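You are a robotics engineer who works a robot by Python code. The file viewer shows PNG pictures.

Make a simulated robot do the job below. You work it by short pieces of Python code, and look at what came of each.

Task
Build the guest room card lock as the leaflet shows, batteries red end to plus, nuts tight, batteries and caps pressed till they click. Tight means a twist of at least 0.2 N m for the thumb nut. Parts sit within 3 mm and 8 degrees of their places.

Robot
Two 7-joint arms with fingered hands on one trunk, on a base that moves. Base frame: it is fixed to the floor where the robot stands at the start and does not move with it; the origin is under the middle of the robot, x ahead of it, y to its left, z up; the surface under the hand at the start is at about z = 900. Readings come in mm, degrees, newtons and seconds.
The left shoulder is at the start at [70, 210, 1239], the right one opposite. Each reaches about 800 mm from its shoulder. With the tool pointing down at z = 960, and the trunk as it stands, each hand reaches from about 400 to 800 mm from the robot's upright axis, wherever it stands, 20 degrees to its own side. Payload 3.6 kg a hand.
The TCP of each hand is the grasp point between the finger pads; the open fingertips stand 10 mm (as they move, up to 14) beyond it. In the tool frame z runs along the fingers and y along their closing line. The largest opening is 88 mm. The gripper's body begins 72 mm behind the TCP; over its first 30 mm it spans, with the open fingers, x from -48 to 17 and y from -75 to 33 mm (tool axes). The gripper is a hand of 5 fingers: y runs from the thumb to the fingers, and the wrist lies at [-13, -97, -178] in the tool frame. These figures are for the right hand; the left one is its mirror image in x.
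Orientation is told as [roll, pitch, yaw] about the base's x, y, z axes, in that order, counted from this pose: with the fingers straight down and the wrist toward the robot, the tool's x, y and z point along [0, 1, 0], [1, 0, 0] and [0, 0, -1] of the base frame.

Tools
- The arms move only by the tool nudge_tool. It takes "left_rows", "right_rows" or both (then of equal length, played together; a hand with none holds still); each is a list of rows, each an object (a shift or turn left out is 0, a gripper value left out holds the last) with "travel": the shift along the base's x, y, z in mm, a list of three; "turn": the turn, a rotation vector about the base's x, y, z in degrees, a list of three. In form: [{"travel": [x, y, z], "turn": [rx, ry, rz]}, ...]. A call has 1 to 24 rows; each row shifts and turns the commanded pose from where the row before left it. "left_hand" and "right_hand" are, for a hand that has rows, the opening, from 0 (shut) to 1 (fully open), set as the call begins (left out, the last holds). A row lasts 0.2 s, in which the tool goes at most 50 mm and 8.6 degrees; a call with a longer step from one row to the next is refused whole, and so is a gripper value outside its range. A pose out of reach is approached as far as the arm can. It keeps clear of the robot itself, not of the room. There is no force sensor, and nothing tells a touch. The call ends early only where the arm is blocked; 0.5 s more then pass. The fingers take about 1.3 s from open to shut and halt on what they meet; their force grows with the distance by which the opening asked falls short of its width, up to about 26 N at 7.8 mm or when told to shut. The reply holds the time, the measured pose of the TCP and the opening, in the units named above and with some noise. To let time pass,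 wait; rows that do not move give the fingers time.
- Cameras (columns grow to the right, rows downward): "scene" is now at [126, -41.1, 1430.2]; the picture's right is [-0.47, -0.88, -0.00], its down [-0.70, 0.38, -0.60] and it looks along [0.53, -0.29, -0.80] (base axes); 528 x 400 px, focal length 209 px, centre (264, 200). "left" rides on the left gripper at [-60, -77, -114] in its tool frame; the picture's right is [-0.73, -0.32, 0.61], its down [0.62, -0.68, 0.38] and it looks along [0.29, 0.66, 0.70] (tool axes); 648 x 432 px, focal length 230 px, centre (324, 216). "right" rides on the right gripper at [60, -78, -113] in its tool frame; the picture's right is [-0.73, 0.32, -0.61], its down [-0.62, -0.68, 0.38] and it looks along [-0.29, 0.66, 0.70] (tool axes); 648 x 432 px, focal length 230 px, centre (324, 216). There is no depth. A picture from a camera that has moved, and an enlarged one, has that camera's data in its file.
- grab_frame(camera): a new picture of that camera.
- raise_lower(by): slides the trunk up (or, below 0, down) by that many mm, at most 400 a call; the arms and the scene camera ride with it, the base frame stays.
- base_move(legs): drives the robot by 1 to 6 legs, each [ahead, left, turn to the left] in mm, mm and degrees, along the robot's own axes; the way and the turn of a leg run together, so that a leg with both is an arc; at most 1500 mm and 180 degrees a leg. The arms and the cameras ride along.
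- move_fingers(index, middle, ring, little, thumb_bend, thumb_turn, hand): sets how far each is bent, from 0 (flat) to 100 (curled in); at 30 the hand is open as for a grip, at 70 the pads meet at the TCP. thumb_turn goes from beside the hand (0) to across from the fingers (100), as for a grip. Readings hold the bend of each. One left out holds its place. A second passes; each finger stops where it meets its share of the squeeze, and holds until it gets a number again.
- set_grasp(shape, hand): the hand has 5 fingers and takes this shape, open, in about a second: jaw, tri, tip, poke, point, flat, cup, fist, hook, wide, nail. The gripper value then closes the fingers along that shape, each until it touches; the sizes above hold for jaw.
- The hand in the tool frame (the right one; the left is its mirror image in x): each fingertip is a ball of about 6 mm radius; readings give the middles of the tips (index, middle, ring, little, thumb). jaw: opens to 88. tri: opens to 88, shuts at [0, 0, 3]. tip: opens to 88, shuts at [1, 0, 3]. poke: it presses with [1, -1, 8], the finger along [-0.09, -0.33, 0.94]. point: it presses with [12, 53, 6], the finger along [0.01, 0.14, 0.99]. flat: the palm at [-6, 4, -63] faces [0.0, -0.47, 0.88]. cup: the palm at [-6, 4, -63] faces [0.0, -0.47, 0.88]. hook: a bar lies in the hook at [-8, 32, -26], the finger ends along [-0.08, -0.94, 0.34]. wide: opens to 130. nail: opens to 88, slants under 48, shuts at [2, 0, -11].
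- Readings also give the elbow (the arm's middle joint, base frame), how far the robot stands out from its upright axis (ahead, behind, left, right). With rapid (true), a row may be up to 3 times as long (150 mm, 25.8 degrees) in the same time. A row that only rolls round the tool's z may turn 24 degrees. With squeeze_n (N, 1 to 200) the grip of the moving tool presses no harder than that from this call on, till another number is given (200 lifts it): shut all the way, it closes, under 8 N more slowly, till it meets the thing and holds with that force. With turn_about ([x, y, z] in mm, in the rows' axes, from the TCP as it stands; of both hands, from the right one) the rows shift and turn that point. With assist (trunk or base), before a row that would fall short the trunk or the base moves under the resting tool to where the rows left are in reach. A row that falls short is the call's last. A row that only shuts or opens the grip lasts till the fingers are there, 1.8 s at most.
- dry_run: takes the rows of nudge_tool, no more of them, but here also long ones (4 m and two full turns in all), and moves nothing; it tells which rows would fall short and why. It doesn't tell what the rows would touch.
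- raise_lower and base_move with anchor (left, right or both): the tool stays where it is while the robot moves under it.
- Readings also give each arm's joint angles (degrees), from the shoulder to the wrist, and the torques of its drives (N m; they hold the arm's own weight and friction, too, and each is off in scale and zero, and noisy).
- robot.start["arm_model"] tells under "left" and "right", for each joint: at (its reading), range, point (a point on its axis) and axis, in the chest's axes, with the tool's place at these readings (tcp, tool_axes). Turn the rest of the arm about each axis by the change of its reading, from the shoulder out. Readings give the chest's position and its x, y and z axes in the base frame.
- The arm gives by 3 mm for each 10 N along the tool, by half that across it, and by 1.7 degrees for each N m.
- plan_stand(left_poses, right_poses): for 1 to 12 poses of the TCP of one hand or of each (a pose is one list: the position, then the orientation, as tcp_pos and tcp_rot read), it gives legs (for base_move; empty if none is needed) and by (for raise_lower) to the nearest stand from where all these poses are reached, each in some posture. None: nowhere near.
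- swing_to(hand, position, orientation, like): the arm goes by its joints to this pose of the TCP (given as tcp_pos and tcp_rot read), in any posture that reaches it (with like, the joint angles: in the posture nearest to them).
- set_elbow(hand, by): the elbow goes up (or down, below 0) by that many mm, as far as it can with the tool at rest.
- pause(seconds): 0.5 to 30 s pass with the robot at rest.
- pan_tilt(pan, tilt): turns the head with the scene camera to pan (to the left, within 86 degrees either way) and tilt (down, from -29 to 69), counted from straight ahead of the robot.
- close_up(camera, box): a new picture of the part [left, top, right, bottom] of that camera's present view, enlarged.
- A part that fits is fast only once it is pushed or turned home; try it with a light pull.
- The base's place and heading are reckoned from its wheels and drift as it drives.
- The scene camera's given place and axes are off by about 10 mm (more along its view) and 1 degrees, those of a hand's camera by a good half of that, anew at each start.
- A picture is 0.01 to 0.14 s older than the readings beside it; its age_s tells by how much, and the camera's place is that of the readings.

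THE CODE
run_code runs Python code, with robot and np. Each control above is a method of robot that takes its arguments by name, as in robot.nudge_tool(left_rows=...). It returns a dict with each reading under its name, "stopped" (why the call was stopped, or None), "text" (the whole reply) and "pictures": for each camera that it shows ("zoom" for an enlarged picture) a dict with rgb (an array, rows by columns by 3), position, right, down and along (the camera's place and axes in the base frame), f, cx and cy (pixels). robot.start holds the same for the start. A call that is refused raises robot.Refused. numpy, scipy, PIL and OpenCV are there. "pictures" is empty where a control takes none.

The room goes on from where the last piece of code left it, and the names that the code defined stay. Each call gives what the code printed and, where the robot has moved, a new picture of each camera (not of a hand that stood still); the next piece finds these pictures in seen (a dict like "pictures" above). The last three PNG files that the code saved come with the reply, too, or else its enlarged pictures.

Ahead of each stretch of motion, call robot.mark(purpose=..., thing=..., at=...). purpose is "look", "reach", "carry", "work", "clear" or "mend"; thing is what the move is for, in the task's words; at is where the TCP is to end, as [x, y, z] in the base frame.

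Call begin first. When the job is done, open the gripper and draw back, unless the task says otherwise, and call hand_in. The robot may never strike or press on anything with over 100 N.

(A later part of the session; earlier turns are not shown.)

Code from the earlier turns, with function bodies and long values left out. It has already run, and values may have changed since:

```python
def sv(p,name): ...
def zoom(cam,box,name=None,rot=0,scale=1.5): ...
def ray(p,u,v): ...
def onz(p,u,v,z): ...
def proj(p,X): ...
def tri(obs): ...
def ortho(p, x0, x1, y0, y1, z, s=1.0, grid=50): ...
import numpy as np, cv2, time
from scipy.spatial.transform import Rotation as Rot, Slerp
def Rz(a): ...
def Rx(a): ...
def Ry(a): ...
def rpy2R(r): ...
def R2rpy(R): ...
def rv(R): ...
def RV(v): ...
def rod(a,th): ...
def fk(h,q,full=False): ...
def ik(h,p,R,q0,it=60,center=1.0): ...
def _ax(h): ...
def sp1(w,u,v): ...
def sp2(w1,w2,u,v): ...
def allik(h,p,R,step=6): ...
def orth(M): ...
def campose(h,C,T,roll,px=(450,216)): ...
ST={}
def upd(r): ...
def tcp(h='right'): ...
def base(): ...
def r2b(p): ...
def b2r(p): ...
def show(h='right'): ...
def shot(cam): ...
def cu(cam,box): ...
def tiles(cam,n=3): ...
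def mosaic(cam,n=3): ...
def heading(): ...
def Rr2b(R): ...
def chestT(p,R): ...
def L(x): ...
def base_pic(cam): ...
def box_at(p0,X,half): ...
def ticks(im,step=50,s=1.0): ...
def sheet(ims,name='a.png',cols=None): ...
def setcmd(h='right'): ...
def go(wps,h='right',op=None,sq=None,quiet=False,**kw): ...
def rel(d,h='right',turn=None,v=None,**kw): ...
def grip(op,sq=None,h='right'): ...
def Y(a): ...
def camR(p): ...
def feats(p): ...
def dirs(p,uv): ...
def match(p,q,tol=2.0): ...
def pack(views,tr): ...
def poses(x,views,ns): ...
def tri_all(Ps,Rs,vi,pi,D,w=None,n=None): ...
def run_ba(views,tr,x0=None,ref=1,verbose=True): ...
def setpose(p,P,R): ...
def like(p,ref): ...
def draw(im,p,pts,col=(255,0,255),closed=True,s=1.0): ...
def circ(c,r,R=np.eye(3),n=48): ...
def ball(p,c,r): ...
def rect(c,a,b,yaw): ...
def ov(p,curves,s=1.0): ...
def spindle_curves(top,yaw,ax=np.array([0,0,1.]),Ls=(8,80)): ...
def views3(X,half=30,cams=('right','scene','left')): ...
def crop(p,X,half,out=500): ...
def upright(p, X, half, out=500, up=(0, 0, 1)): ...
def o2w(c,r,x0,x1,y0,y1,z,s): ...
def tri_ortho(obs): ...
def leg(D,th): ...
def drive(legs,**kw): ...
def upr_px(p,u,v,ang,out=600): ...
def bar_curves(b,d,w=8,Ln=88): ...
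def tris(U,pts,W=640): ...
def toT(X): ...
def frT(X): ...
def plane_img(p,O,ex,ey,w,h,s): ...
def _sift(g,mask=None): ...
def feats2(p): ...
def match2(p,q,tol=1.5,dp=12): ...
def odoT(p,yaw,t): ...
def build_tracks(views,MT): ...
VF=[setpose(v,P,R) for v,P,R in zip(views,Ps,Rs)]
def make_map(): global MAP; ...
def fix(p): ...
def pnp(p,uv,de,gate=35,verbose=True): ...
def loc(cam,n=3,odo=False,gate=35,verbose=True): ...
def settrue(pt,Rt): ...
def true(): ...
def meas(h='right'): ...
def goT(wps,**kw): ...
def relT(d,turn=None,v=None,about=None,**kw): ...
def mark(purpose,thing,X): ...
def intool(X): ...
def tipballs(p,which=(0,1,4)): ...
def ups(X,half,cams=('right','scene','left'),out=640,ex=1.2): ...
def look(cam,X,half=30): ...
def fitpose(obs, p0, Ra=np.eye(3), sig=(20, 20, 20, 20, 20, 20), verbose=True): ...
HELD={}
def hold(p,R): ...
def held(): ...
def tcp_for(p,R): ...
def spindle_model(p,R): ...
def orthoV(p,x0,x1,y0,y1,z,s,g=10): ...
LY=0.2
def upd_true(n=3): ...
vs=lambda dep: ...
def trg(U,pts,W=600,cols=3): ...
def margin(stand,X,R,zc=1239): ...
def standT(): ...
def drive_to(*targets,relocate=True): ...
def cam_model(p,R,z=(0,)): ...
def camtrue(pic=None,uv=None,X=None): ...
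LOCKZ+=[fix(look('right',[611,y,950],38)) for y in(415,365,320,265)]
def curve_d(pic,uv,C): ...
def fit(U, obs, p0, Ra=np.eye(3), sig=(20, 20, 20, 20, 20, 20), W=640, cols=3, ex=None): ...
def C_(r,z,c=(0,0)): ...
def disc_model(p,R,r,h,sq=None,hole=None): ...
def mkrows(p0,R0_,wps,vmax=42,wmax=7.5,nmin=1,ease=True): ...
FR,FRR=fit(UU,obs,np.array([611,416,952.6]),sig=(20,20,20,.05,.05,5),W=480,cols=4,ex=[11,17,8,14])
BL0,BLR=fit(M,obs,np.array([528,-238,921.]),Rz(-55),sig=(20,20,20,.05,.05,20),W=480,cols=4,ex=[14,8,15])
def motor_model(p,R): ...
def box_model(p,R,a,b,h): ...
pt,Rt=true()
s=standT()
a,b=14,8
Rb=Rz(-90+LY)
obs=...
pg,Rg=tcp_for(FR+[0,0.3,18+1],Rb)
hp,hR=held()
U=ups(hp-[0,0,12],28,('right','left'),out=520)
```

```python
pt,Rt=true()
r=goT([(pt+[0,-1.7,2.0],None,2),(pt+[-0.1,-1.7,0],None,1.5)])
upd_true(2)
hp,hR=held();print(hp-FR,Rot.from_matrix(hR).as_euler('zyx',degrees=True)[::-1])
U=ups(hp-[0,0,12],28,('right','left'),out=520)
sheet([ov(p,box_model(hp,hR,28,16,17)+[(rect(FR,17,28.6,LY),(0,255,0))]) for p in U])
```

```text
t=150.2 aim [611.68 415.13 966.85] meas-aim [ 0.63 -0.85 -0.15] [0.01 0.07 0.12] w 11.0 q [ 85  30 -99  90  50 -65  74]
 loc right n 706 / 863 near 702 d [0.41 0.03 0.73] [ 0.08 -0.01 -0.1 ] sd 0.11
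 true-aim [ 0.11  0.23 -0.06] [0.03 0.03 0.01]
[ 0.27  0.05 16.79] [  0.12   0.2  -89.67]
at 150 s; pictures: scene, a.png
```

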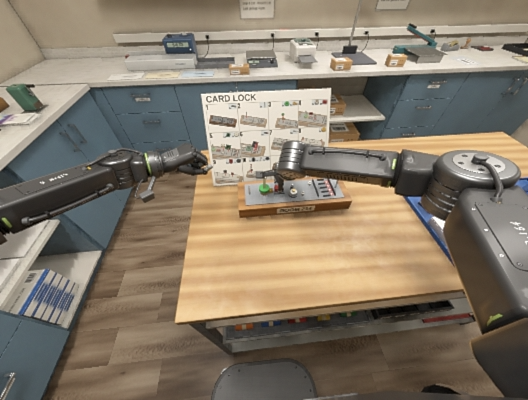

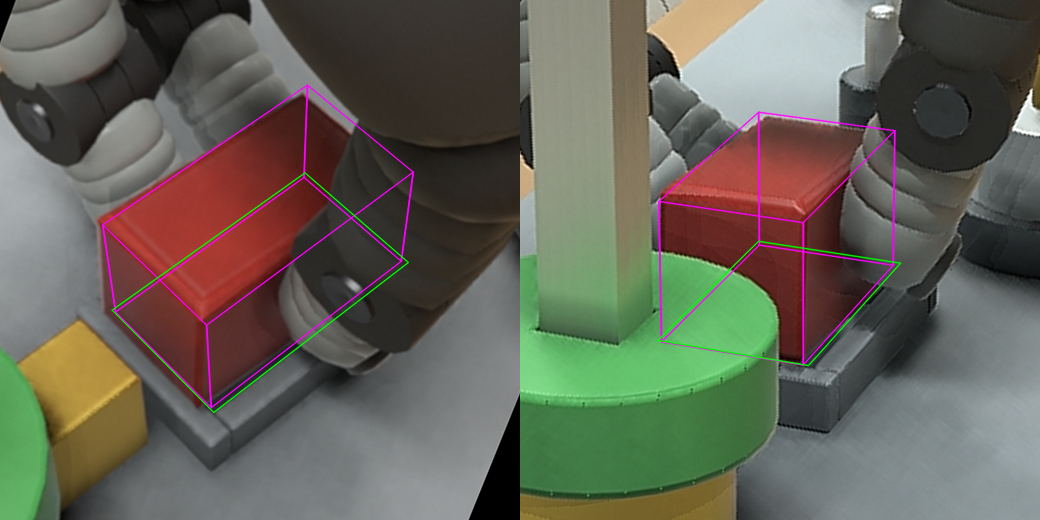

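```python
r=relT([0,0,5.5],v=2)
upd_true(2);loc('left',2,verbose=False)
hp,hR=held();print(hp-FR,Rot.from_matrix(hR).as_euler('zyx',degrees=True)[::-1])
U=ups(hp-[0,0,12],26,('right','left'),out=640)
sheet([ov(p,box_model(hp,hR,28,16,17)+[(rect(FR,17,28.6,LY),(0,255,0))]) for p in U])
```

```text
t=151.2 aim [611.79 415.36 972.29] meas-aim [-1.36 -1.77 -2.99] [-0.02  0.05  0.11] w 11.0 q [ 85  30 -98  90  50 -65  74]
 loc right n 688 / 860 near 683 d [-0.29  0.01 -0.76] [-0.07 -0.   -0.02] sd 0.1
 true-aim [ 0.11 -1.36 -1.85] [-0.05  0.   -0.04]
[ 0.37 -1.31 20.44] [  0.07   0.2  -89.71]
at 151 s; pictures: scene, right, a.png
```

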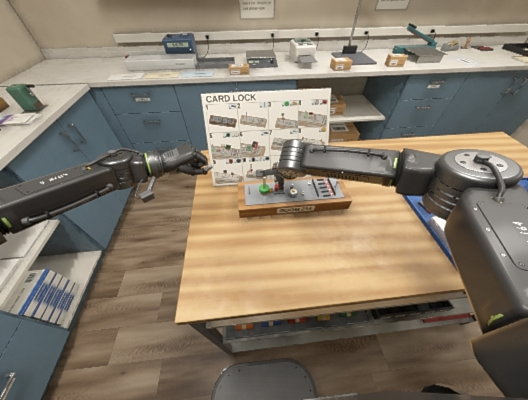

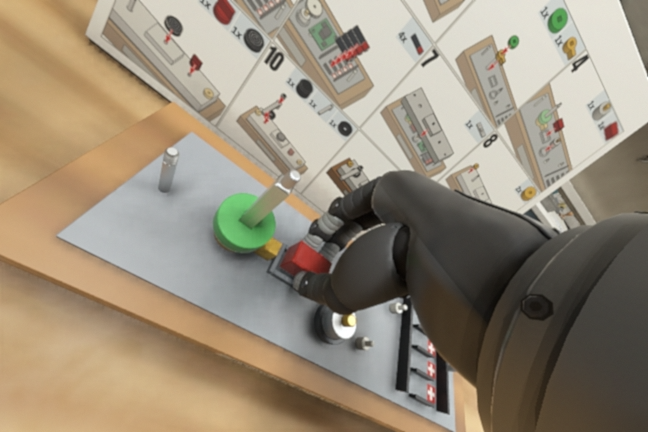

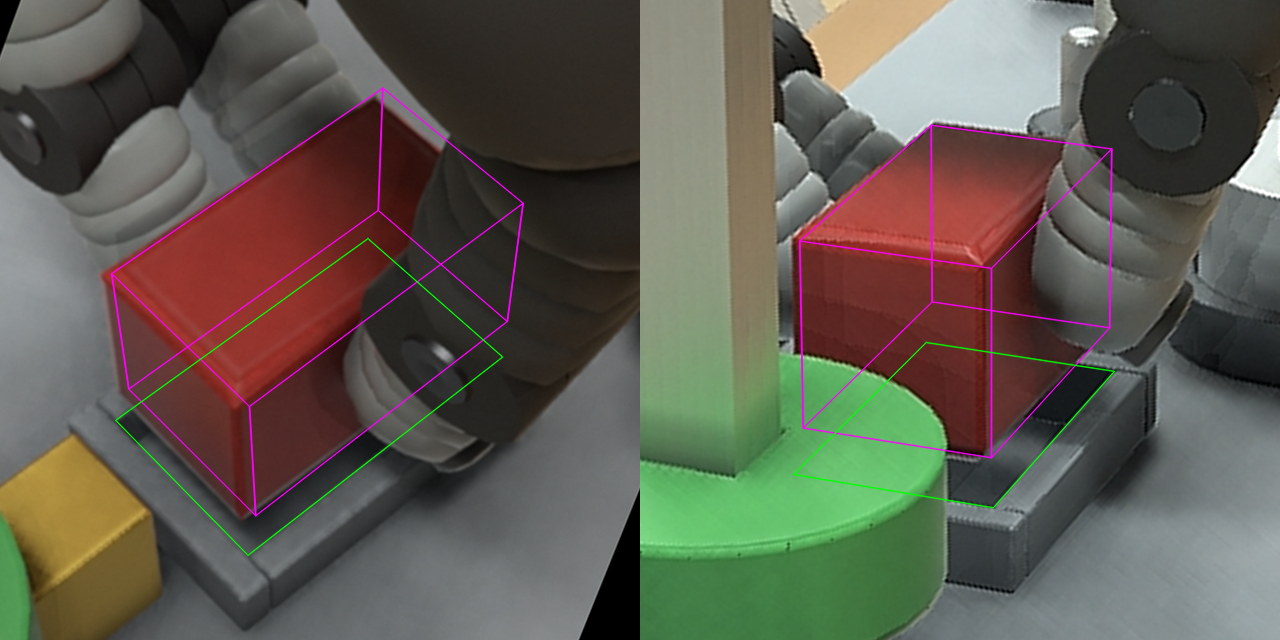

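```python
r=relT([-0.4,0,-6.5],v=1.7)
upd_true(2)
hp,hR=held();print(hp-FR,Rot.from_matrix(hR).as_euler('zyx',degrees=True)[::-1])
U=ups(hp-[0,0,12],28,('right','left'),out=480)
sheet([ov(p,box_model(hp,hR,28,16,17)+[(rect(FR,17,28.6,LY),(0,255,0))]) for p in U])
```

```text
t=152.4 aim [611.5  413.99 963.94] meas-aim [-1.51 -0.35 -1.14] [0.03 0.04 0.14] w 10.9 q [  86   30 -100   90   50  -64   75]
 loc right n 685 / 855 near 677 d [0.34 0.4  0.4 ] [-0.01 -0.03 -0.01] sd 0.1
 true-aim [-0.8   0.33  0.28] [ 0.01 -0.02  0.08]
[-0.83 -0.99 14.22] [  0.08   0.18 -89.63]
at 152 s; pictures: scene, right, a.png
```

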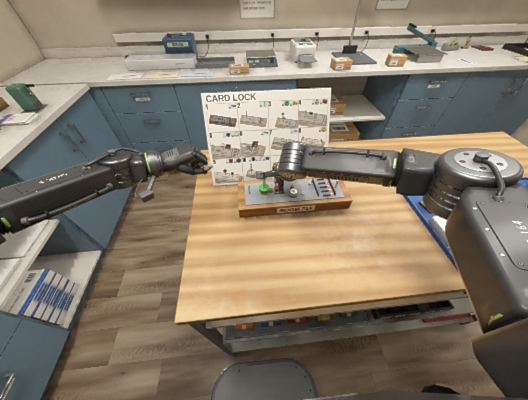

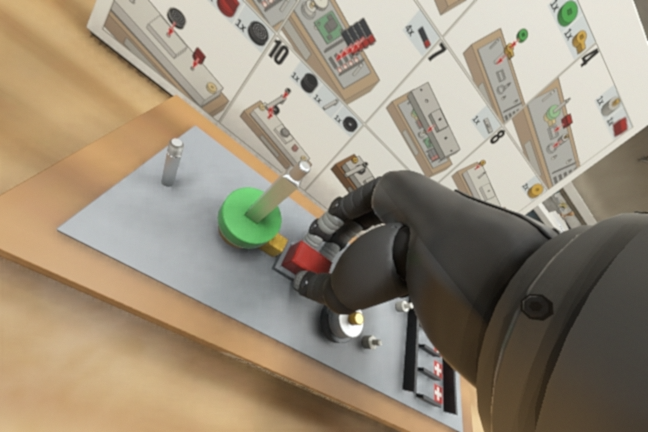

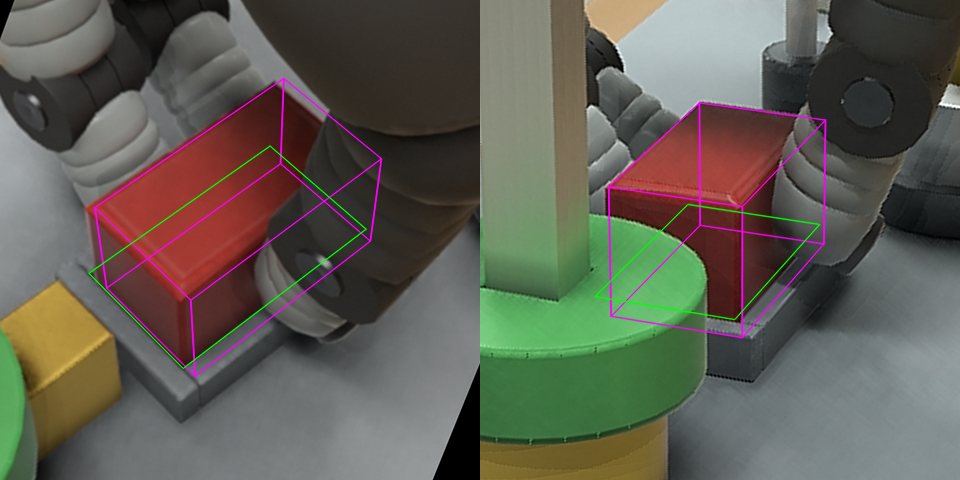

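```python
mark('clear','red block',FR+[0,-50,70])
grip(0.26)
pt,Rt=true()
r=goT([(pt+[0,0,30],None,15),(pt+[-10,-70,65],None,35)])
loc('left',2,verbose=False);upd_true(2)
BS=FR.copy();BS[2]=947.64+18
U=ups(BS-[0,0,6],26,('right','left'),out=480)
s2=np.array([632,310,958.])
S=[upright(p,s2,12,480) for p in(LOCKZ[14],LOCKZ[7])]
g0=np.array([387,-422,914.]);p0_=np.array([470,-404,912.])
M=[upright(VF[i],g0,26,480) for i in(5,10)]+[upright(VF[i],p0_,38,480) for i in(7,8,6,5)]+[upright(VF[i],g0,26,480) for i in(9,7)]
sheet([ov(p,box_model(BS,Rb,28,16,17)) for p in U]+S+M,cols=4)
```

```text
grip w 22.6 tips [[6.9, 17.5, 3.6], [-6.7, 18.7, 3.1], [-21.0, -6.0, -48.7], [-30.1, -6.6, -52.8], [-0.4, -17.9, 2.8]] err [-1.77 -1.88  1.72]
t=155.9 aim [ 600.7   344.32 1029.22] meas-aim [-0.34  0.24  0.18] [0.02 0.07 0.07] w 22.6 q [ 91  43 -97  98  57 -66  66]
 loc right n 861 / 1062 near 783 d [ 0.25  0.41 -0.24] [-0.02  0.   -0.03] sd 0.07
 true-aim [0.29 0.27 0.7 ] [ 0.04  0.02 -0.02]
at 156 s; pictures: scene, right, a.png
```

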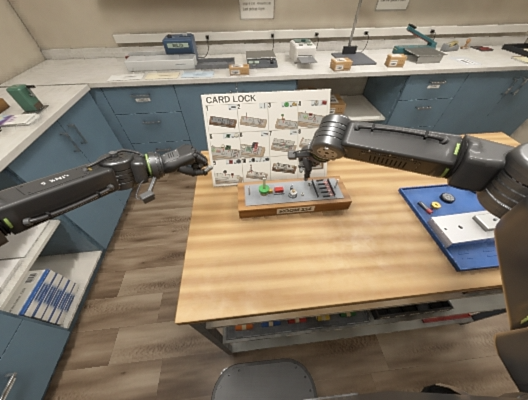

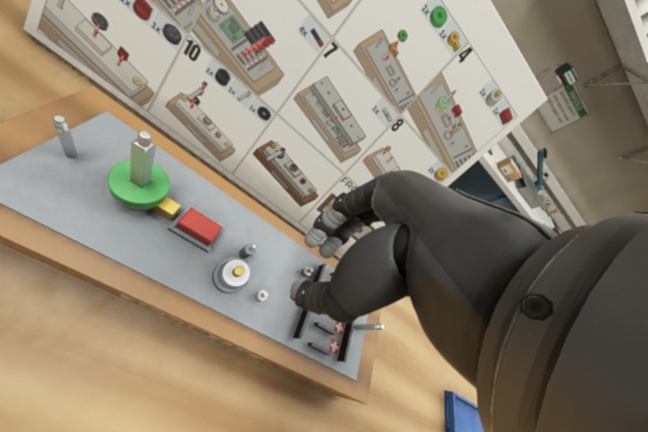

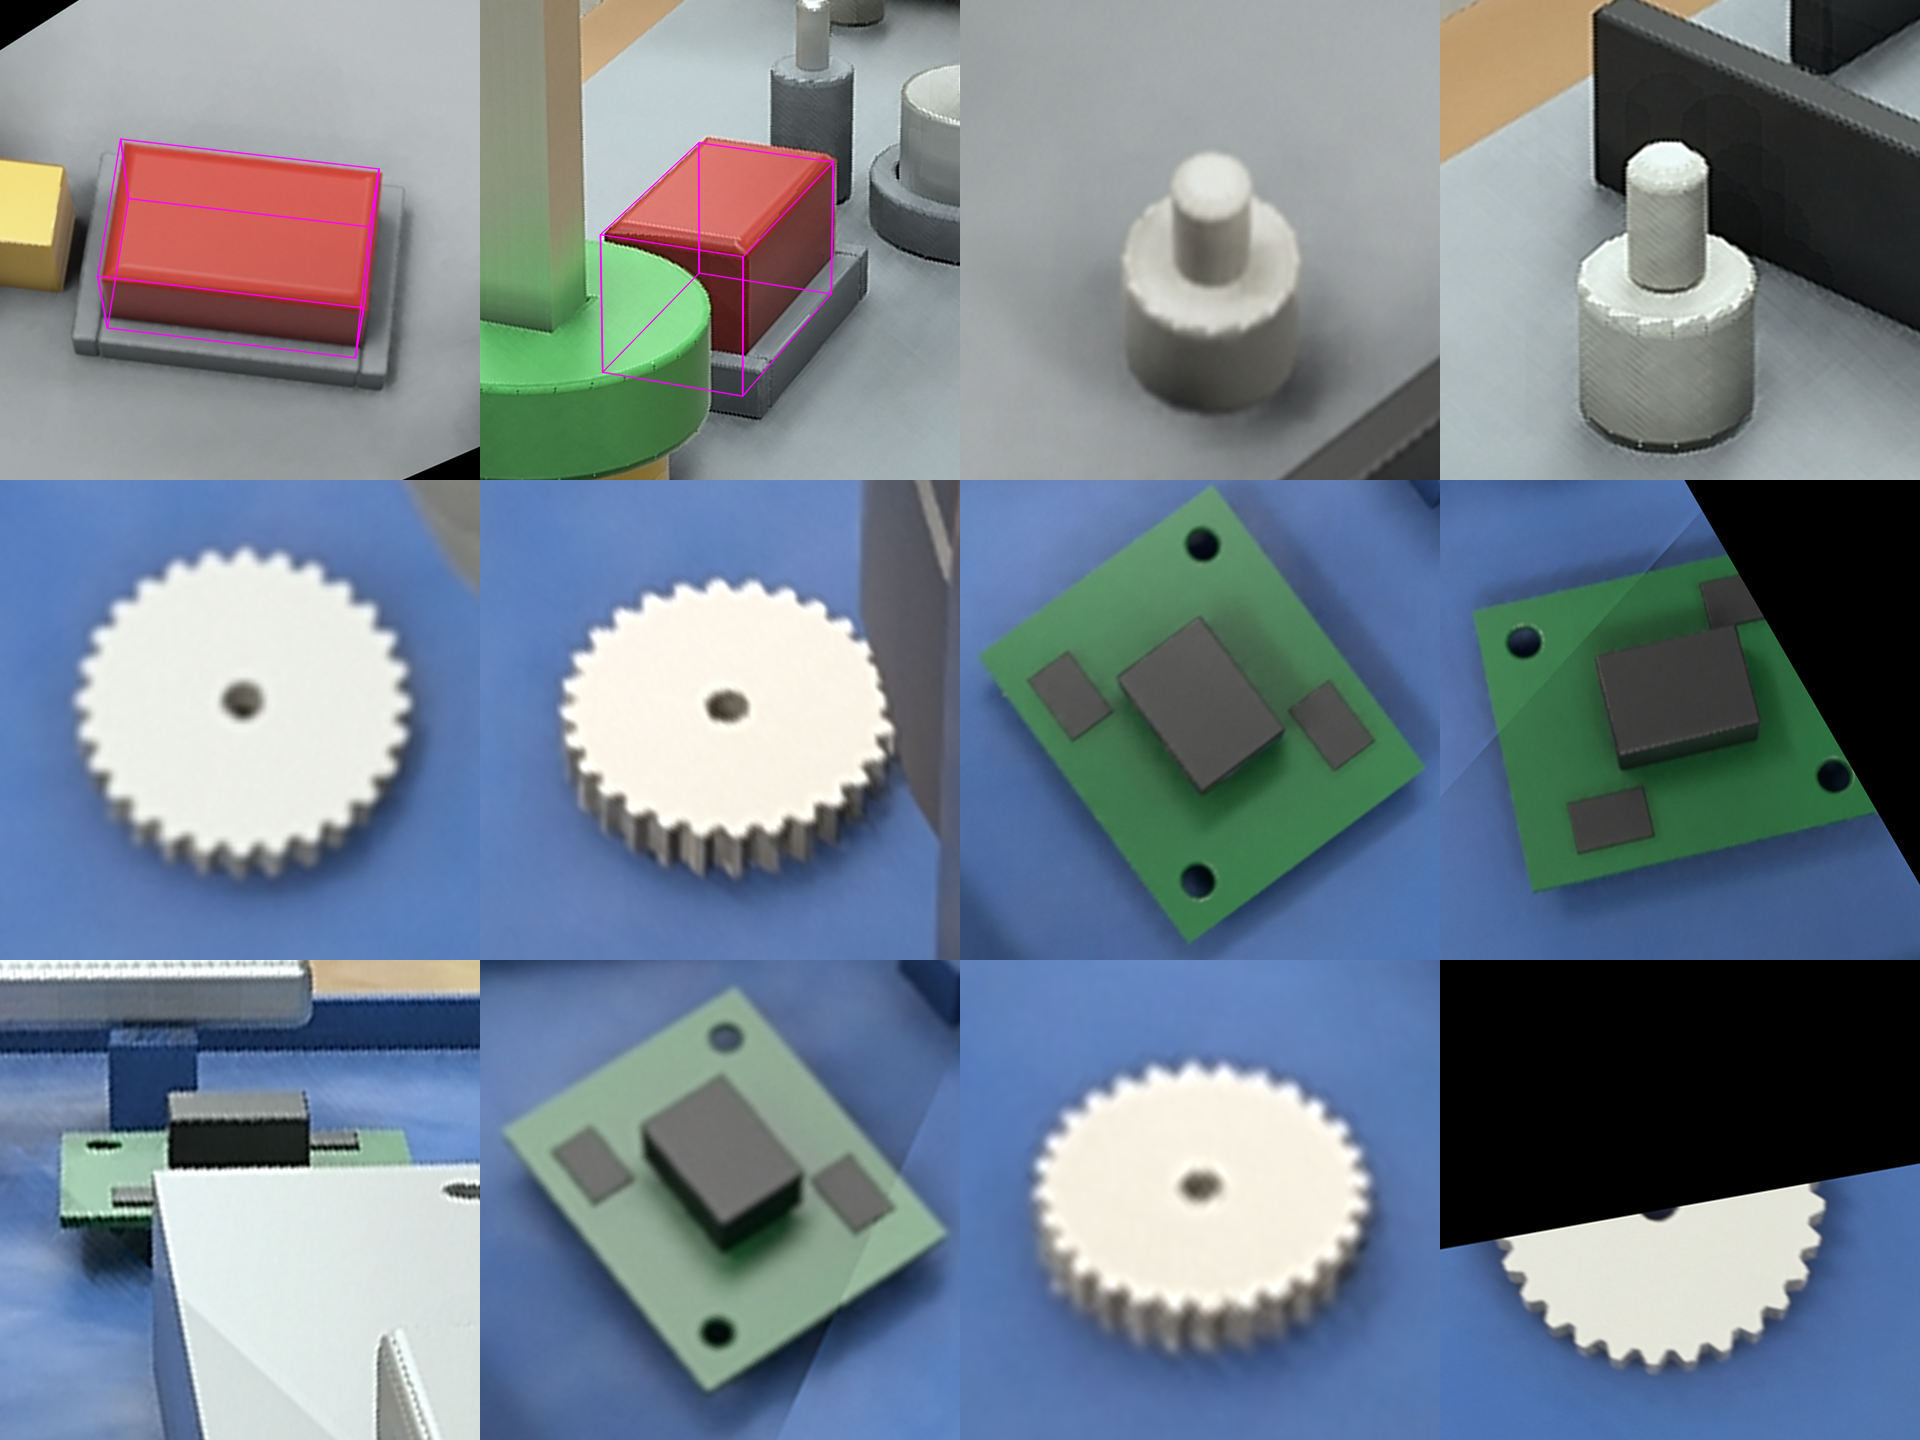

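```python
UU=U+S+M
SO2,e=trg(UU,[(1211,180),(1667,157)],480,4);print('so2',SO2,e,trg(UU,[(1211,262),(1667,275)],480,4))
SO1=np.array([590.52,341.5,962.4])
GE0,e=trg(UU,[(243,700),(727,706),(1200,1185)],480,4);print('gear',GE0,e)
H1_,e=trg(UU,[(1202,544),(1523,642),(103,1144),(725,1037)],480,4);print(H1_,e)
H2_,e=trg(UU,[(1198,881),(1834,775),(717,1333)],480,4);print(H2_,e,H1_-H2_,SO2-SO1)
obs=[(lambda a,b,h,u,v,A,B:(a,-b,h),[(1200,616),(1596,657),(170,1093),(723,1073)]),(lambda a,b,h,u,v,A,B:(a,b,h),[(1118,679),(1617,749),(168,1120),(643,1125)]),(lambda a,b,h,u,v,A,B:(-a,b,h),[(1202,789),(1757,721),(310,1118),(721,1225)]),(lambda a,b,h,u,v,A,B:(-a,-b,h),[(1284,729),(1736,628),(307,1091),(803,1171)]),
(lambda a,b,h,u,v,A,B:(u,-v,0),[(1202,544),(1523,642),(103,1144),(725,1037)]),(lambda a,b,h,u,v,A,B:(-u,v,0),[(1198,881),(1834,775),(717,1333)]),
(lambda a,b,h,u,v,A,B:(A,B,0),[(980,656),(1533,891),(503,1129)]),(lambda a,b,h,u,v,A,B:(-A,B,0),[(1190,943),(708,1391)]),(lambda a,b,h,u,v,A,B:(-A,-B,0),[(1424,767),(947,1234)]),(lambda a,b,h,u,v,A,B:(A,-B,0),[(1213,485),(1473,611),(737,986)])]
PC0,PCR=fit(UU,obs,np.array([470,-404,914.]),sig=(20,20,20,.05,.05,20),W=480,cols=4,ex=[11,8,9,21,16,28,23])
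for y in (100,150,200):
    print(y,[(a,margin((0,y,0),GE0,Y(a))[0]) for a in(-30,0,30,60,90)],[(a,margin((0,y,0),PC0,Y(a))[0]) for a in(-90,0,90)])
print([(y,margin((0,y,0),[611,325,968],Y(90))[0]) for y in(350,400,450)])
```

```text
so2 [632.78 310.02 962.54] 0.05 (array([632.78, 309.97, 955.48]), 0.11)
gear [ 388.24 -424.39  913.35] 0.12
[ 491.68 -420.55  916.73] 0.23
[ 449.36 -388.68  917.12] 0.21 [ 42.32 -31.87  -0.39] [ 42.26 -31.48   0.14]
fit [ 470.45 -404.72  916.76] tilt/yaw [-0.01 -0.01  0.14] ex [10.68  7.66 10.64 21.12 15.95 27.8  22.84] sd [0.04 0.04 0.13 0.05 0.05 0.08 0.05 0.06 0.14 0.07 0.08 0.06 0.06] rms 0.22 max 0.75
100 [(-30, 33), (0, 42), (30, 33), (60, 21), (90, 3)] [(-90, 5), (0, 51), (90, -1)]
150 [(-30, 43), (0, 48), (30, 23), (60, 12), (90, -1)] [(-90, 10), (0, 53), (90, -1)]
200 [(-30, 49), (0, 35), (30, 24), (60, -1), (90, -1)] [(-90, 13), (0, 48), (90, -1)]
[(350, 22), (400, 22), (450, 20)]
at 156 s; pictures: none, as the robot has not moved
```

```python
src=r'''
def hover(X,R,op,h=30,via=None):
    w=([] if via is None else via)+[(np.array(X)+[0,0,h+22],R,42),(np.array(X)+[0,0,h+10],R,12),(np.array(X)+[0,0,h],R,5)]
    return goT(w,op=op,wmax=8.4)
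def pcb_model(p,R):
    return [rect([0,0,0],55.8,45.8,0)@R.T+p,rect([0,0,10.6],21.4,15.4,0)@R.T+p,C_(2.6,0,(21.1,-15.9))@R.T+p,C_(2.6,0,(-21.1,15.9))@R.T+p]
'''
exec(src); open('lib0.py','a').write(src)
mark('reach','circuit board',PC0)
Rp=Y(0.14)
drive_to((0,130,0))
pg=PC0+[0,0,11.0]+Rp[:,1]*0.5
r=hover(pg,Rp,0.35,h=24)
camtrue()
U=ups(PC0+[0,0,5],42,('right',))
sheet([ov(U[0],pcb_model(PC0,PCR)+tipballs(U[0]))])
```

```text
loc scene n 774 / 971 near 0 d [-0.26 15.48 -0.07] [-0.    0.   -0.06] sd 0.11
stand [ -0.43 136.6   -0.34] t 158.8 tcp [ 596.07  -32.17 1030.  ]
t=162.5 aim [ 470.95 -404.72  951.76] meas-aim [-0.21  0.68  0.14] [ 0.2   0.1  -0.18] w 29.8 q [ 80  89 -99  88  92 -34  -3]
 camtrue-aim [-0.55  1.07  0.89] [ 0.22  0.03 -0.28]
at 162 s; pictures: scene, right, left, a.png
```

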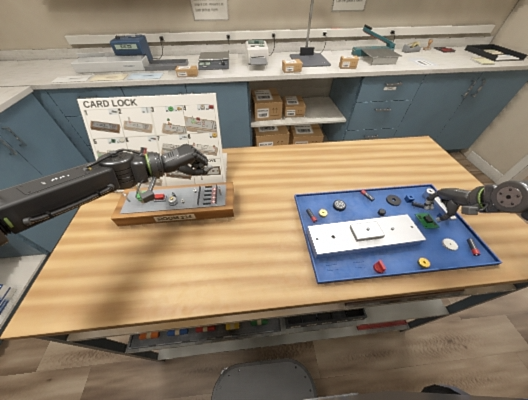

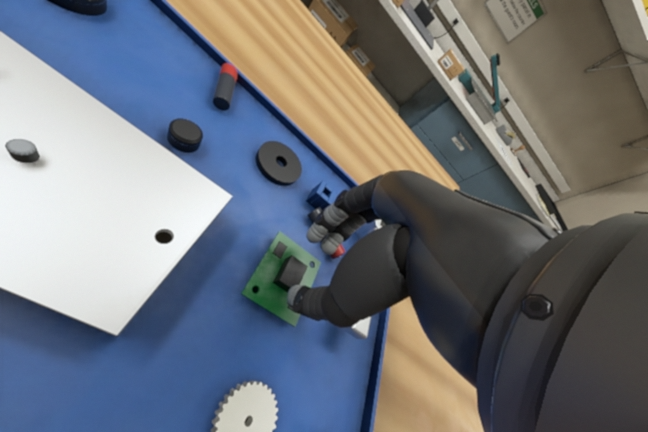

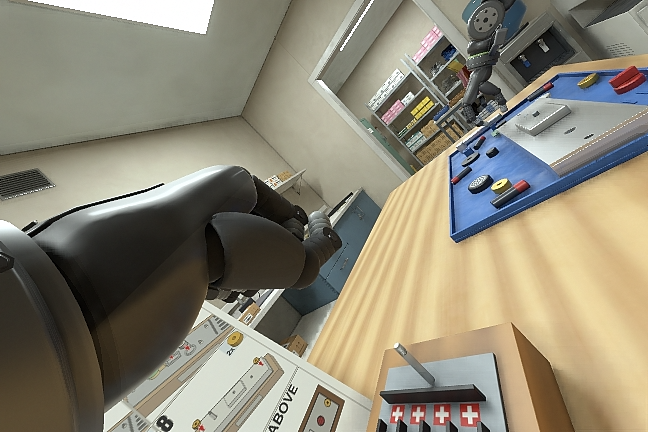

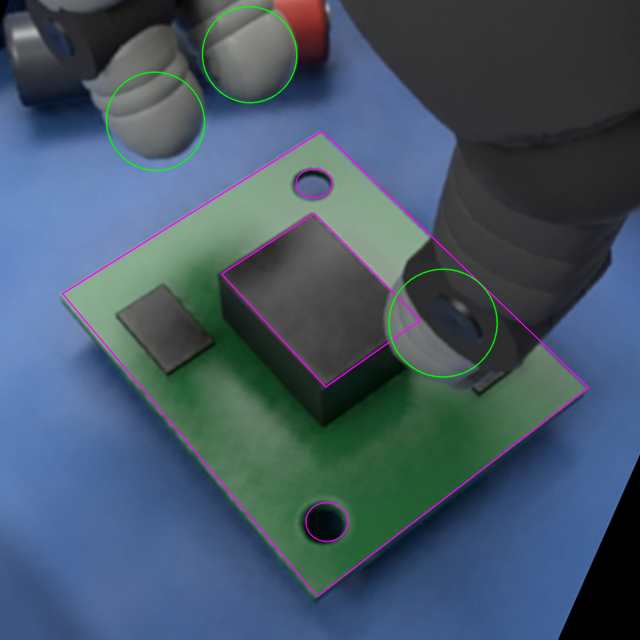

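```python
r=goT([(pg+[0,0,8],Rp,8),(pg,Rp,4)])
camtrue();print(intool(PC0))
U=ups(PC0+[0,0,5],32,('right',),out=480)
sheet([ov(U[0],pcb_model(PC0,PCR)+tipballs(U[0]))])
```

```text
t=164.0 aim [ 470.95 -404.72  927.76] meas-aim [ 0.71  0.8  -1.16] [-0.2   0.1   0.12] w 29.8 q [  77   87 -101   85   94  -29   -4]
 camtrue-aim [ 1.37  0.25 -0.52] [-0.36  0.11  0.26]
[-0.18 -1.85 10.48]
at 164 s; pictures: scene, right, a.png
```

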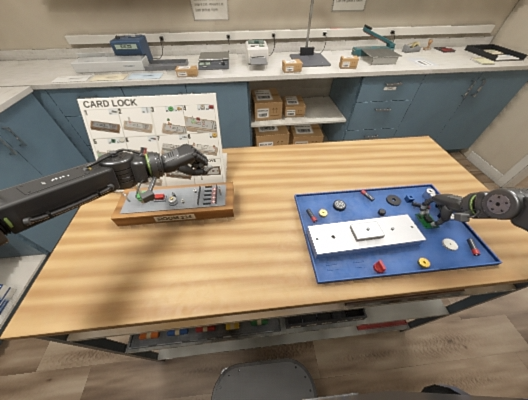

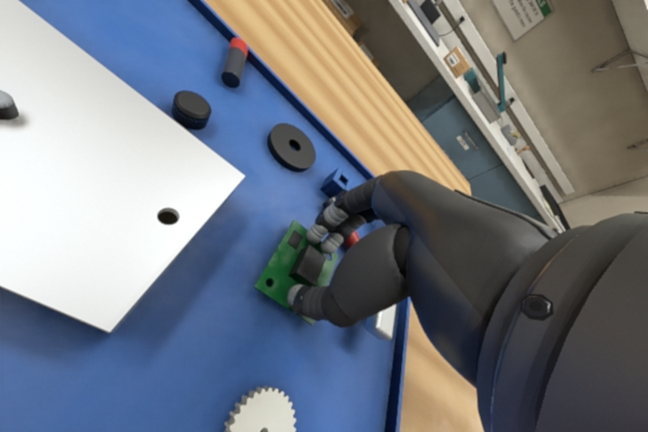

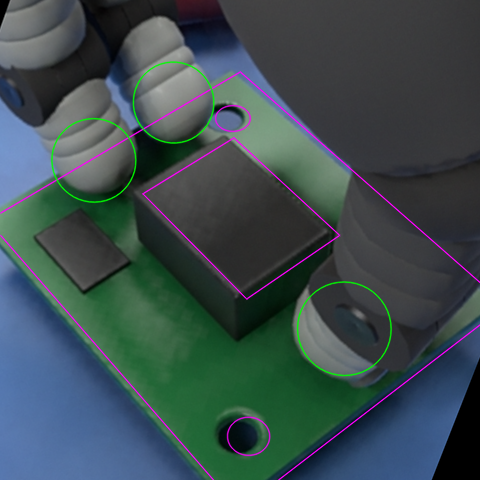

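```python
camtrue(U[0],(241,433),PC0+PCR@[-21.1,15.9,0])
grip(0,sq=7)
hold(PC0,PCR)
H0=cu('right',[230,205,392,313])
mark('carry','circuit board',[611.65,325.76,968])
pt,Rt=true()
r=goT([(pt+[0,0,12],None,4),(pt+[0,0,30],None,10)])
H1=cu('right',[230,205,392,313]);print(ST['right_fingertips'],HELD['p'])
sheet([H0,H1])
```

```text
shift [-0.92 -0.46  0.  ]
 camtrue-aim [-0.92 -0.46  0.  ] [ 0. -0. -0.]
grip w 16.6 tips [[7.9, 15.5, 3.9], [-6.0, 14.9, 3.5], [-21.2, -6.1, -51.4], [-30.6, -5.3, -56.4], [0.6, -14.9, 2.8]] err [ 0.99  1.9  -0.16]
t=167.1 aim [ 471.4  -404.92  957.23] meas-aim [-0.24 -0.24 -0.33] [ 0.16 -0.01 -0.14] w 16.6 q [ 79  89 -98  87  93 -35  -4]
[[7.9, 15.5, 3.9], [-6.0, 14.9, 3.5], [-21.6, -4.0, -55.0], [-31.4, -4.4, -59.2], [-1.1, -14.9, 2.6]] [ 0.28 -0.93 10.48]
at 167 s; pictures: scene, right, a.png
```

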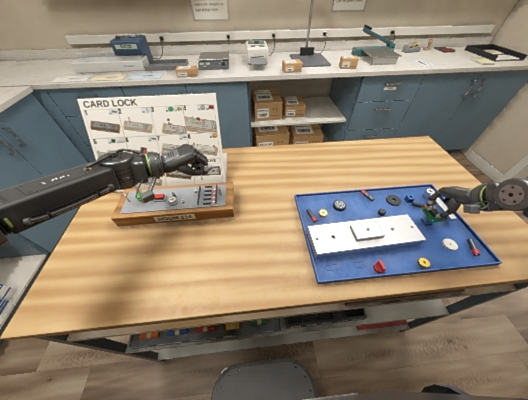

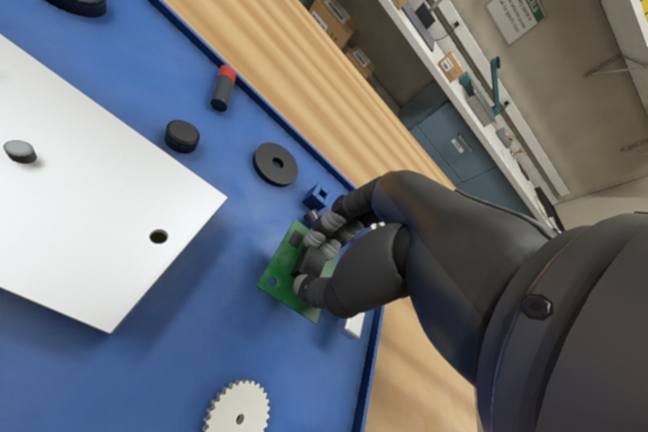

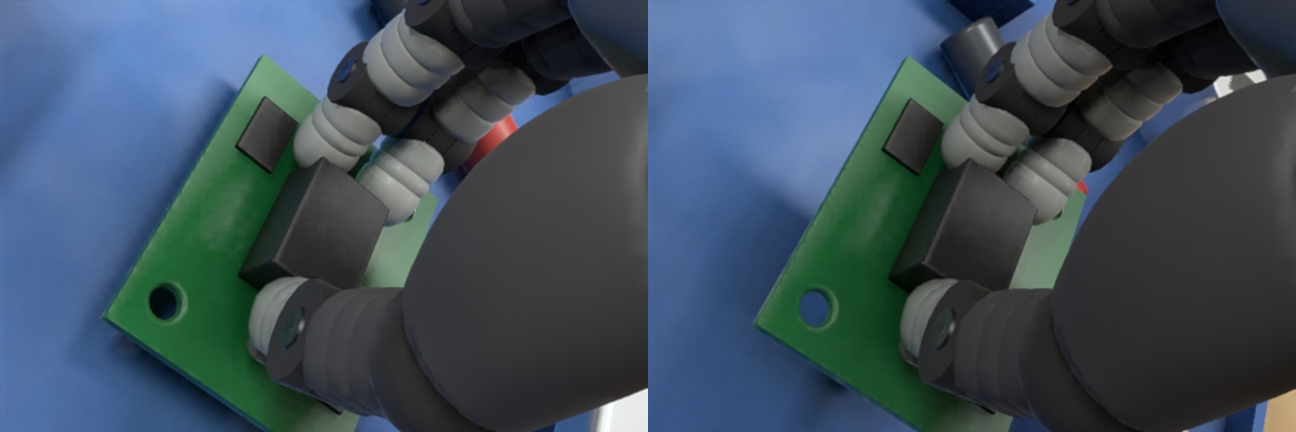

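```python
pt,Rt=true();s=standT()
r=goT([(pt+[10,15,50],None,30),([608,s[1]-115,1022],Y(0.3),42)])
drive_to((0,445,0))
PCT=np.array([611.65,325.76,957.05]);RPT=Rz(0.3)
upd_true(2)
pg,Rg=tcp_for(PCT+[0,0,16],RPT)
r=goT([(pg+[0,0,14],Rg,14),(pg,Rg,5)])
upd_true();loc('left')
hp,hR=held();print(ST['right_fingertips'])
U=ups(hp-[0,0,3],40,('right','left'),out=900)
pins=[(circ(p-[0,0,1],2),(0,255,0)) for p in(SO1,SO2)]
sheet([ov(p,pcb_model(hp,hR)+pins) for p in U])
```

```text
t=171.1 aim [ 608.     21.57 1022.  ] meas-aim [ 0.2   0.57 -1.2 ] [-0.1  -0.2  -0.14] w 17.2 q [ 90  35 -96  94  55 -66  68]
 loc scene n 681 / 840 near 0 d [  0.93 -10.62   0.2 ] [ 0.02  0.   -0.15] sd 0.13
stand [  0.32 448.42   0.91] t 173.7 tcp [ 609.31  341.33 1021.4 ]
 loc right n 847 / 1038 near 782 d [-0.49  0.19  0.09] [ 0.04 -0.04 -0.06] sd 0.07
 true-aim [-0.25  1.55 -0.11] [-0.   -0.01 -0.  ]
t=175.5 aim [612.6  325.56 983.53] meas-aim [ 0.63 -0.26 -2.53] [-0.05 -0.13 -0.05] w 18.2 q [ 86  36 -97  92  51 -63  69]
 loc right n 605 / 827 near 456 d [0.07 0.05 0.6 ] [ 0.13 -0.03 -0.07] sd 0.05
 true-aim [ 0.26  0.19 -0.43] [-0.02 -0.12 -0.04]
 loc left n 568 / 792 near 552 d [-0.26  0.05  0.16] [ 0.03 -0.02 -0.04] sd 0.09
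[[7.6, 14.3, 3.7], [-6.0, 14.9, 3.5], [-21.6, -4.0, -55.0], [-31.4, -4.4, -59.2], [1.0, -14.5, 1.0]]
at 176 s; pictures: scene, right, left, a.png
```

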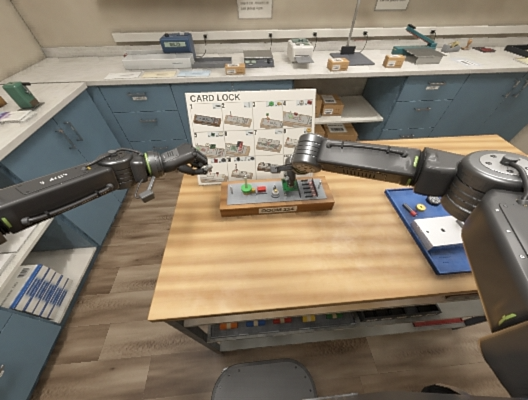

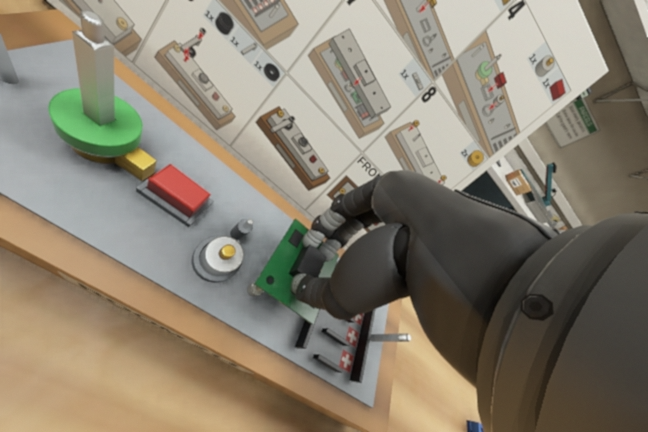

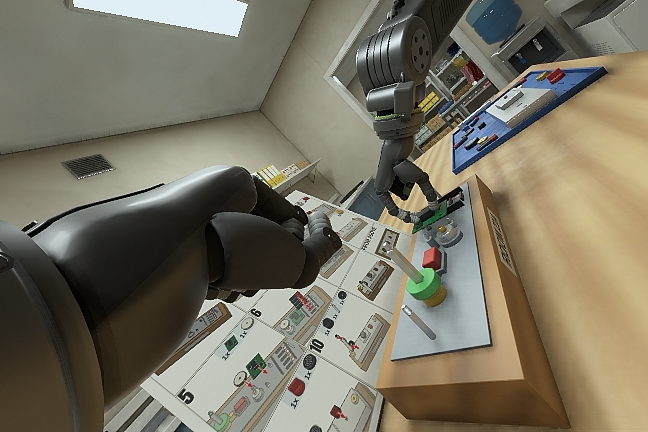

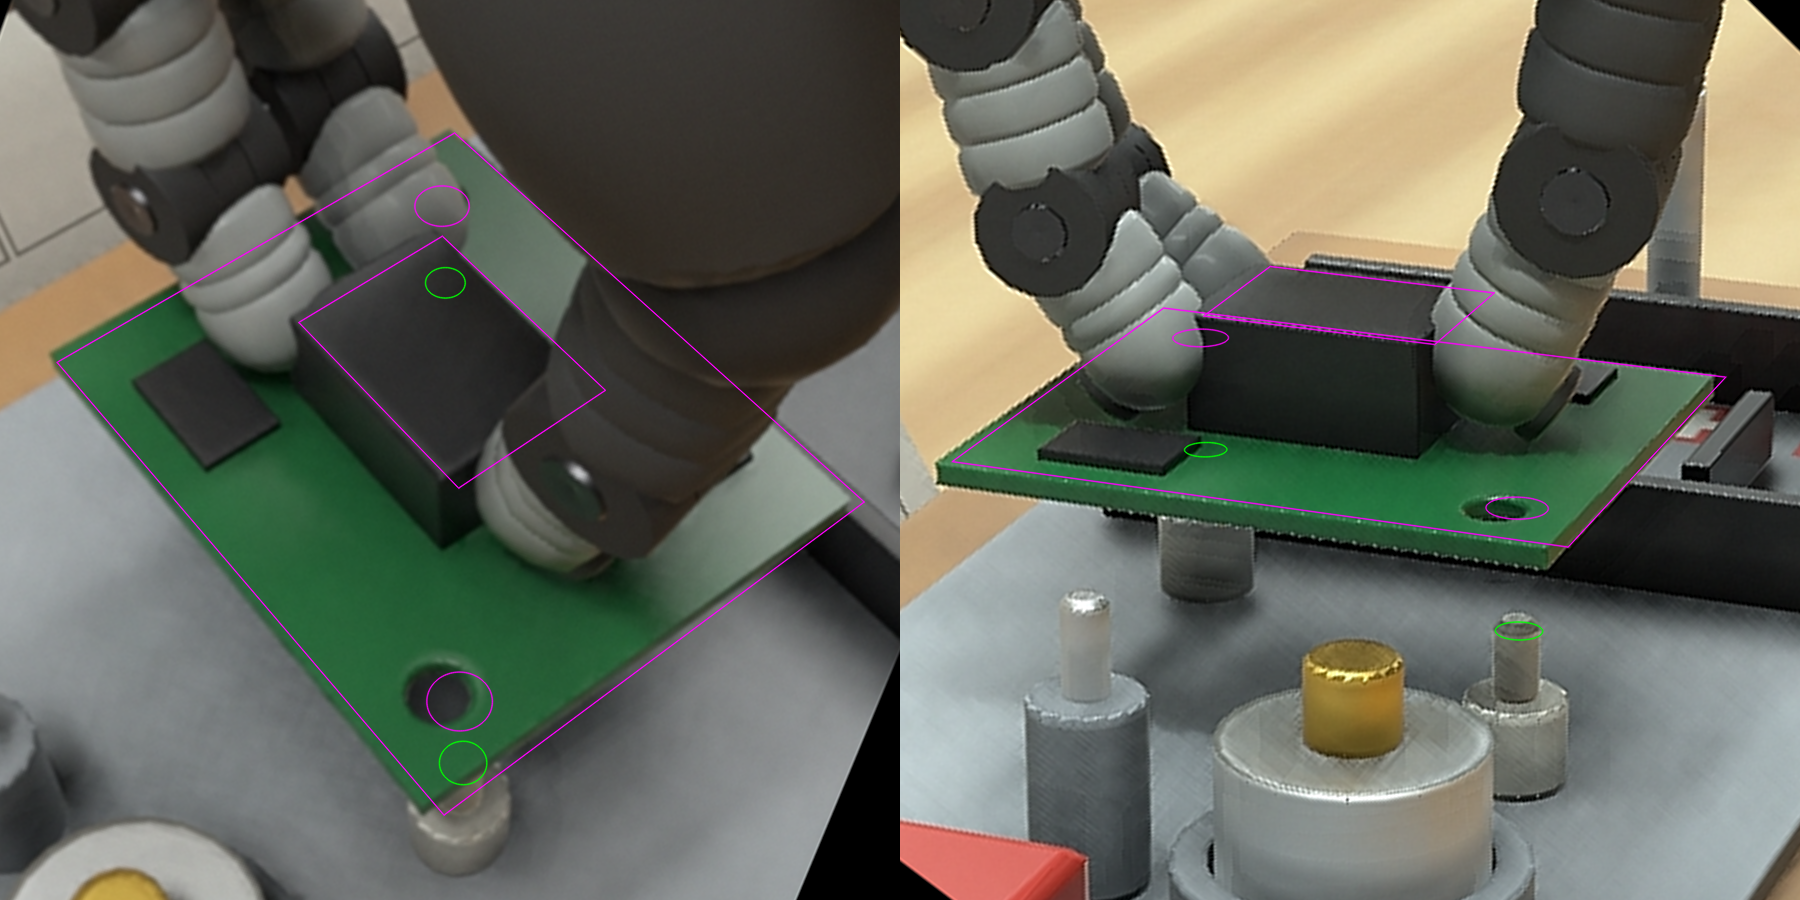

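```python
A_,B_=27.8,22.8
obs=[((A_,B_,0),[(51,355),(938,464)]),((A_,-B_,0),[(448,127)]),((-A_,-B_,0),[(852,496),(1714,377)]),((-A_,B_,0),[(424,806),(1547,550)]),((-21.1,15.9,0),[(444,693),(1497,509)]),((10.8,7.8,10.5),[(291,319)]),((-10.8,7.8,10.5),[(441,484),(1420,342)])]
hp,hR=fit(U,obs,hp,hR,W=900);hold(hp,hR)
pg,Rg=tcp_for(PCT+[0,0,7.1+1.2],RPT)
r=goT([(pg+[0,0,3],Rg,2.5),(pg,Rg,1.5)])
upd_true(2);loc('left',2,verbose=False)
hp,hR=held();print(hp-PCT,Rot.from_matrix(hR).as_euler('zyx',degrees=True)[::-1])
U=ups(hp-[0,0,3],40,('right','left'),out=700)
sheet([ov(p,pcb_model(hp,hR)+pins) for p in U])
```

```text
fit [613.11 326.25 972.59] tilt/yaw [-0.69  0.08 -0.5 ] ex [] sd [0.07 0.08 0.1  0.21 0.16 0.12] rms 0.17 max 0.48
t=176.7 aim [611.4  325.12 975.85] meas-aim [-0.16 -0.77 -0.15] [-0.11 -0.02 -0.12] w 18.2 q [ 85  36 -97  93  50 -62  69]
 loc right n 602 / 761 near 535 d [-0.41  0.36 -0.13] [ 0.08  0.01 -0.02] sd 0.06
 true-aim [-0.61 -0.36  0.59] [-0.12  0.04 -0.16]
[-0.62 -0.38  8.88] [-0.12  0.04  0.14]
at 177 s; pictures: scene, right, a.png
```

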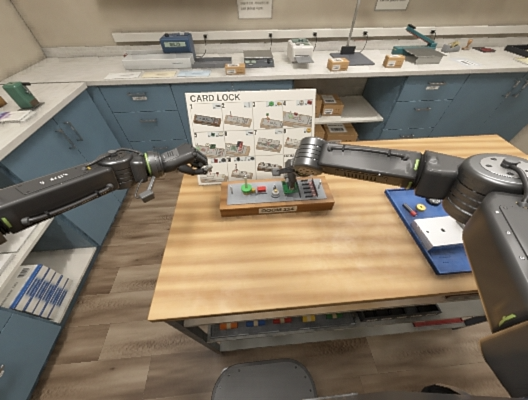

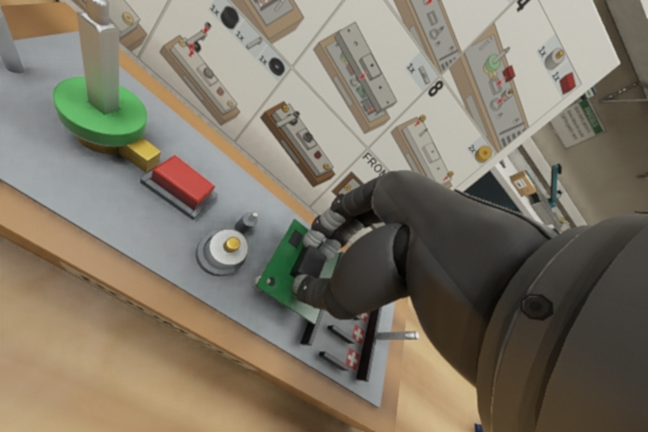

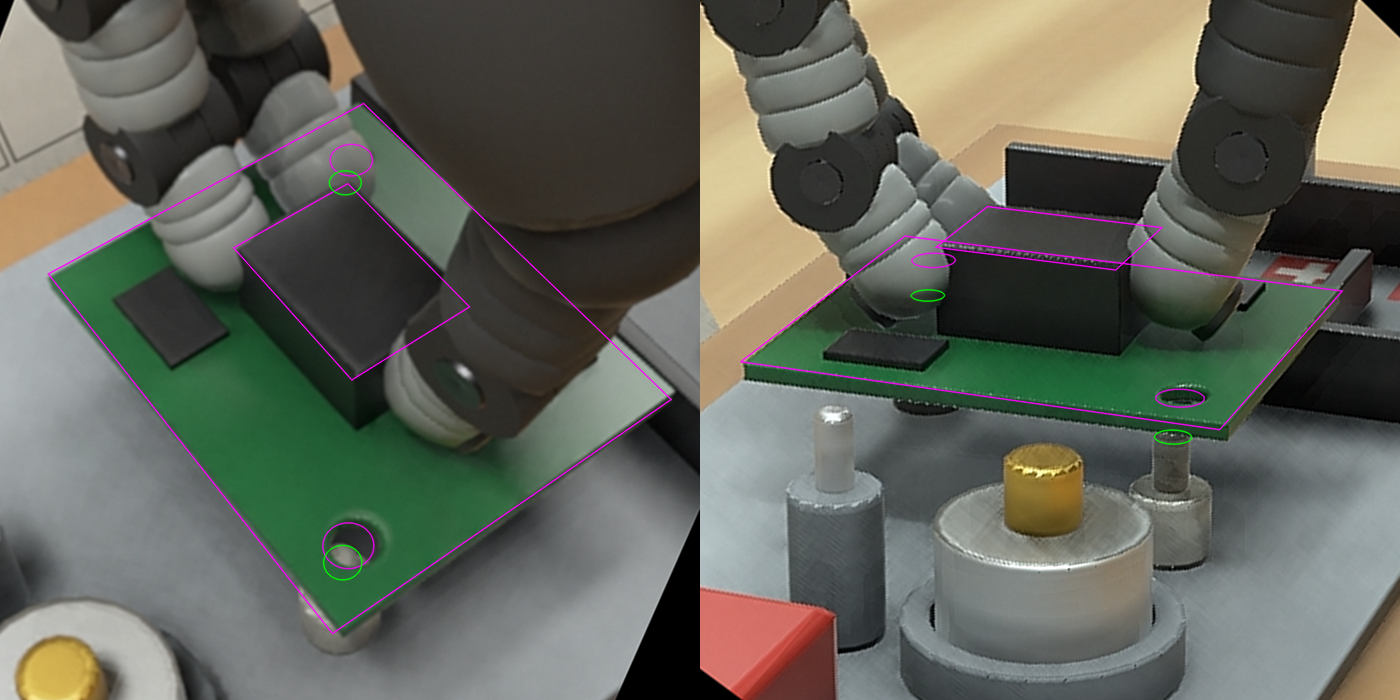

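```python
obs=[((A_,B_,0),[(49,273),(743,362)]),((A_,-B_,0),[(361,101)]),((-A_,-B_,0),[(675,391)]),((-A_,B_,0),[(345,634),(1228,428)]),((-21.1,15.9,0),[(358,544),(1185,397)])]
hp,hR=fit(U,obs,hp,hR,W=700,sig=(5,5,5,1,1,5));hold(hp,hR)
pg,Rg=tcp_for(PCT+[0,0,7.2],RPT)
r=goT([(pg,Rg,1.2),(pg-[0,0,6.2],Rg,1.6)])
upd_true(2);loc('left',2,verbose=False)
hp,hR=held();print(hp-PCT,Rot.from_matrix(hR).as_euler('zyx',degrees=True)[::-1])
U=ups(hp-[0,0,0],40,('right','left'),out=600)
sheet([ov(p,pcb_model(hp,hR)+pins) for p in U])
```

```text
fit [611.   324.94 966.05] tilt/yaw [-0.41 -0.41  1.38] ex [] sd [0.1  0.11 0.15 0.3  0.19 0.14] rms 0.17 max 0.40
t=178.1 aim [611.51 325.51 968.43] meas-aim [1.03 0.81 0.87] [-0.02  0.13  0.03] w 18.2 q [ 84  36 -97  92  50 -62  69]
 loc right n 600 / 744 near 539 d [-1.21 -1.01 -0.07] [-0.01 -0.03  0.01] sd 0.06
 true-aim [ 0.3  -0.05  0.33] [0.03 0.1  0.06]
[ 0.28 -0.04  1.33] [0.03 0.1  0.36]
at 178 s; pictures: scene, right, a.png
```

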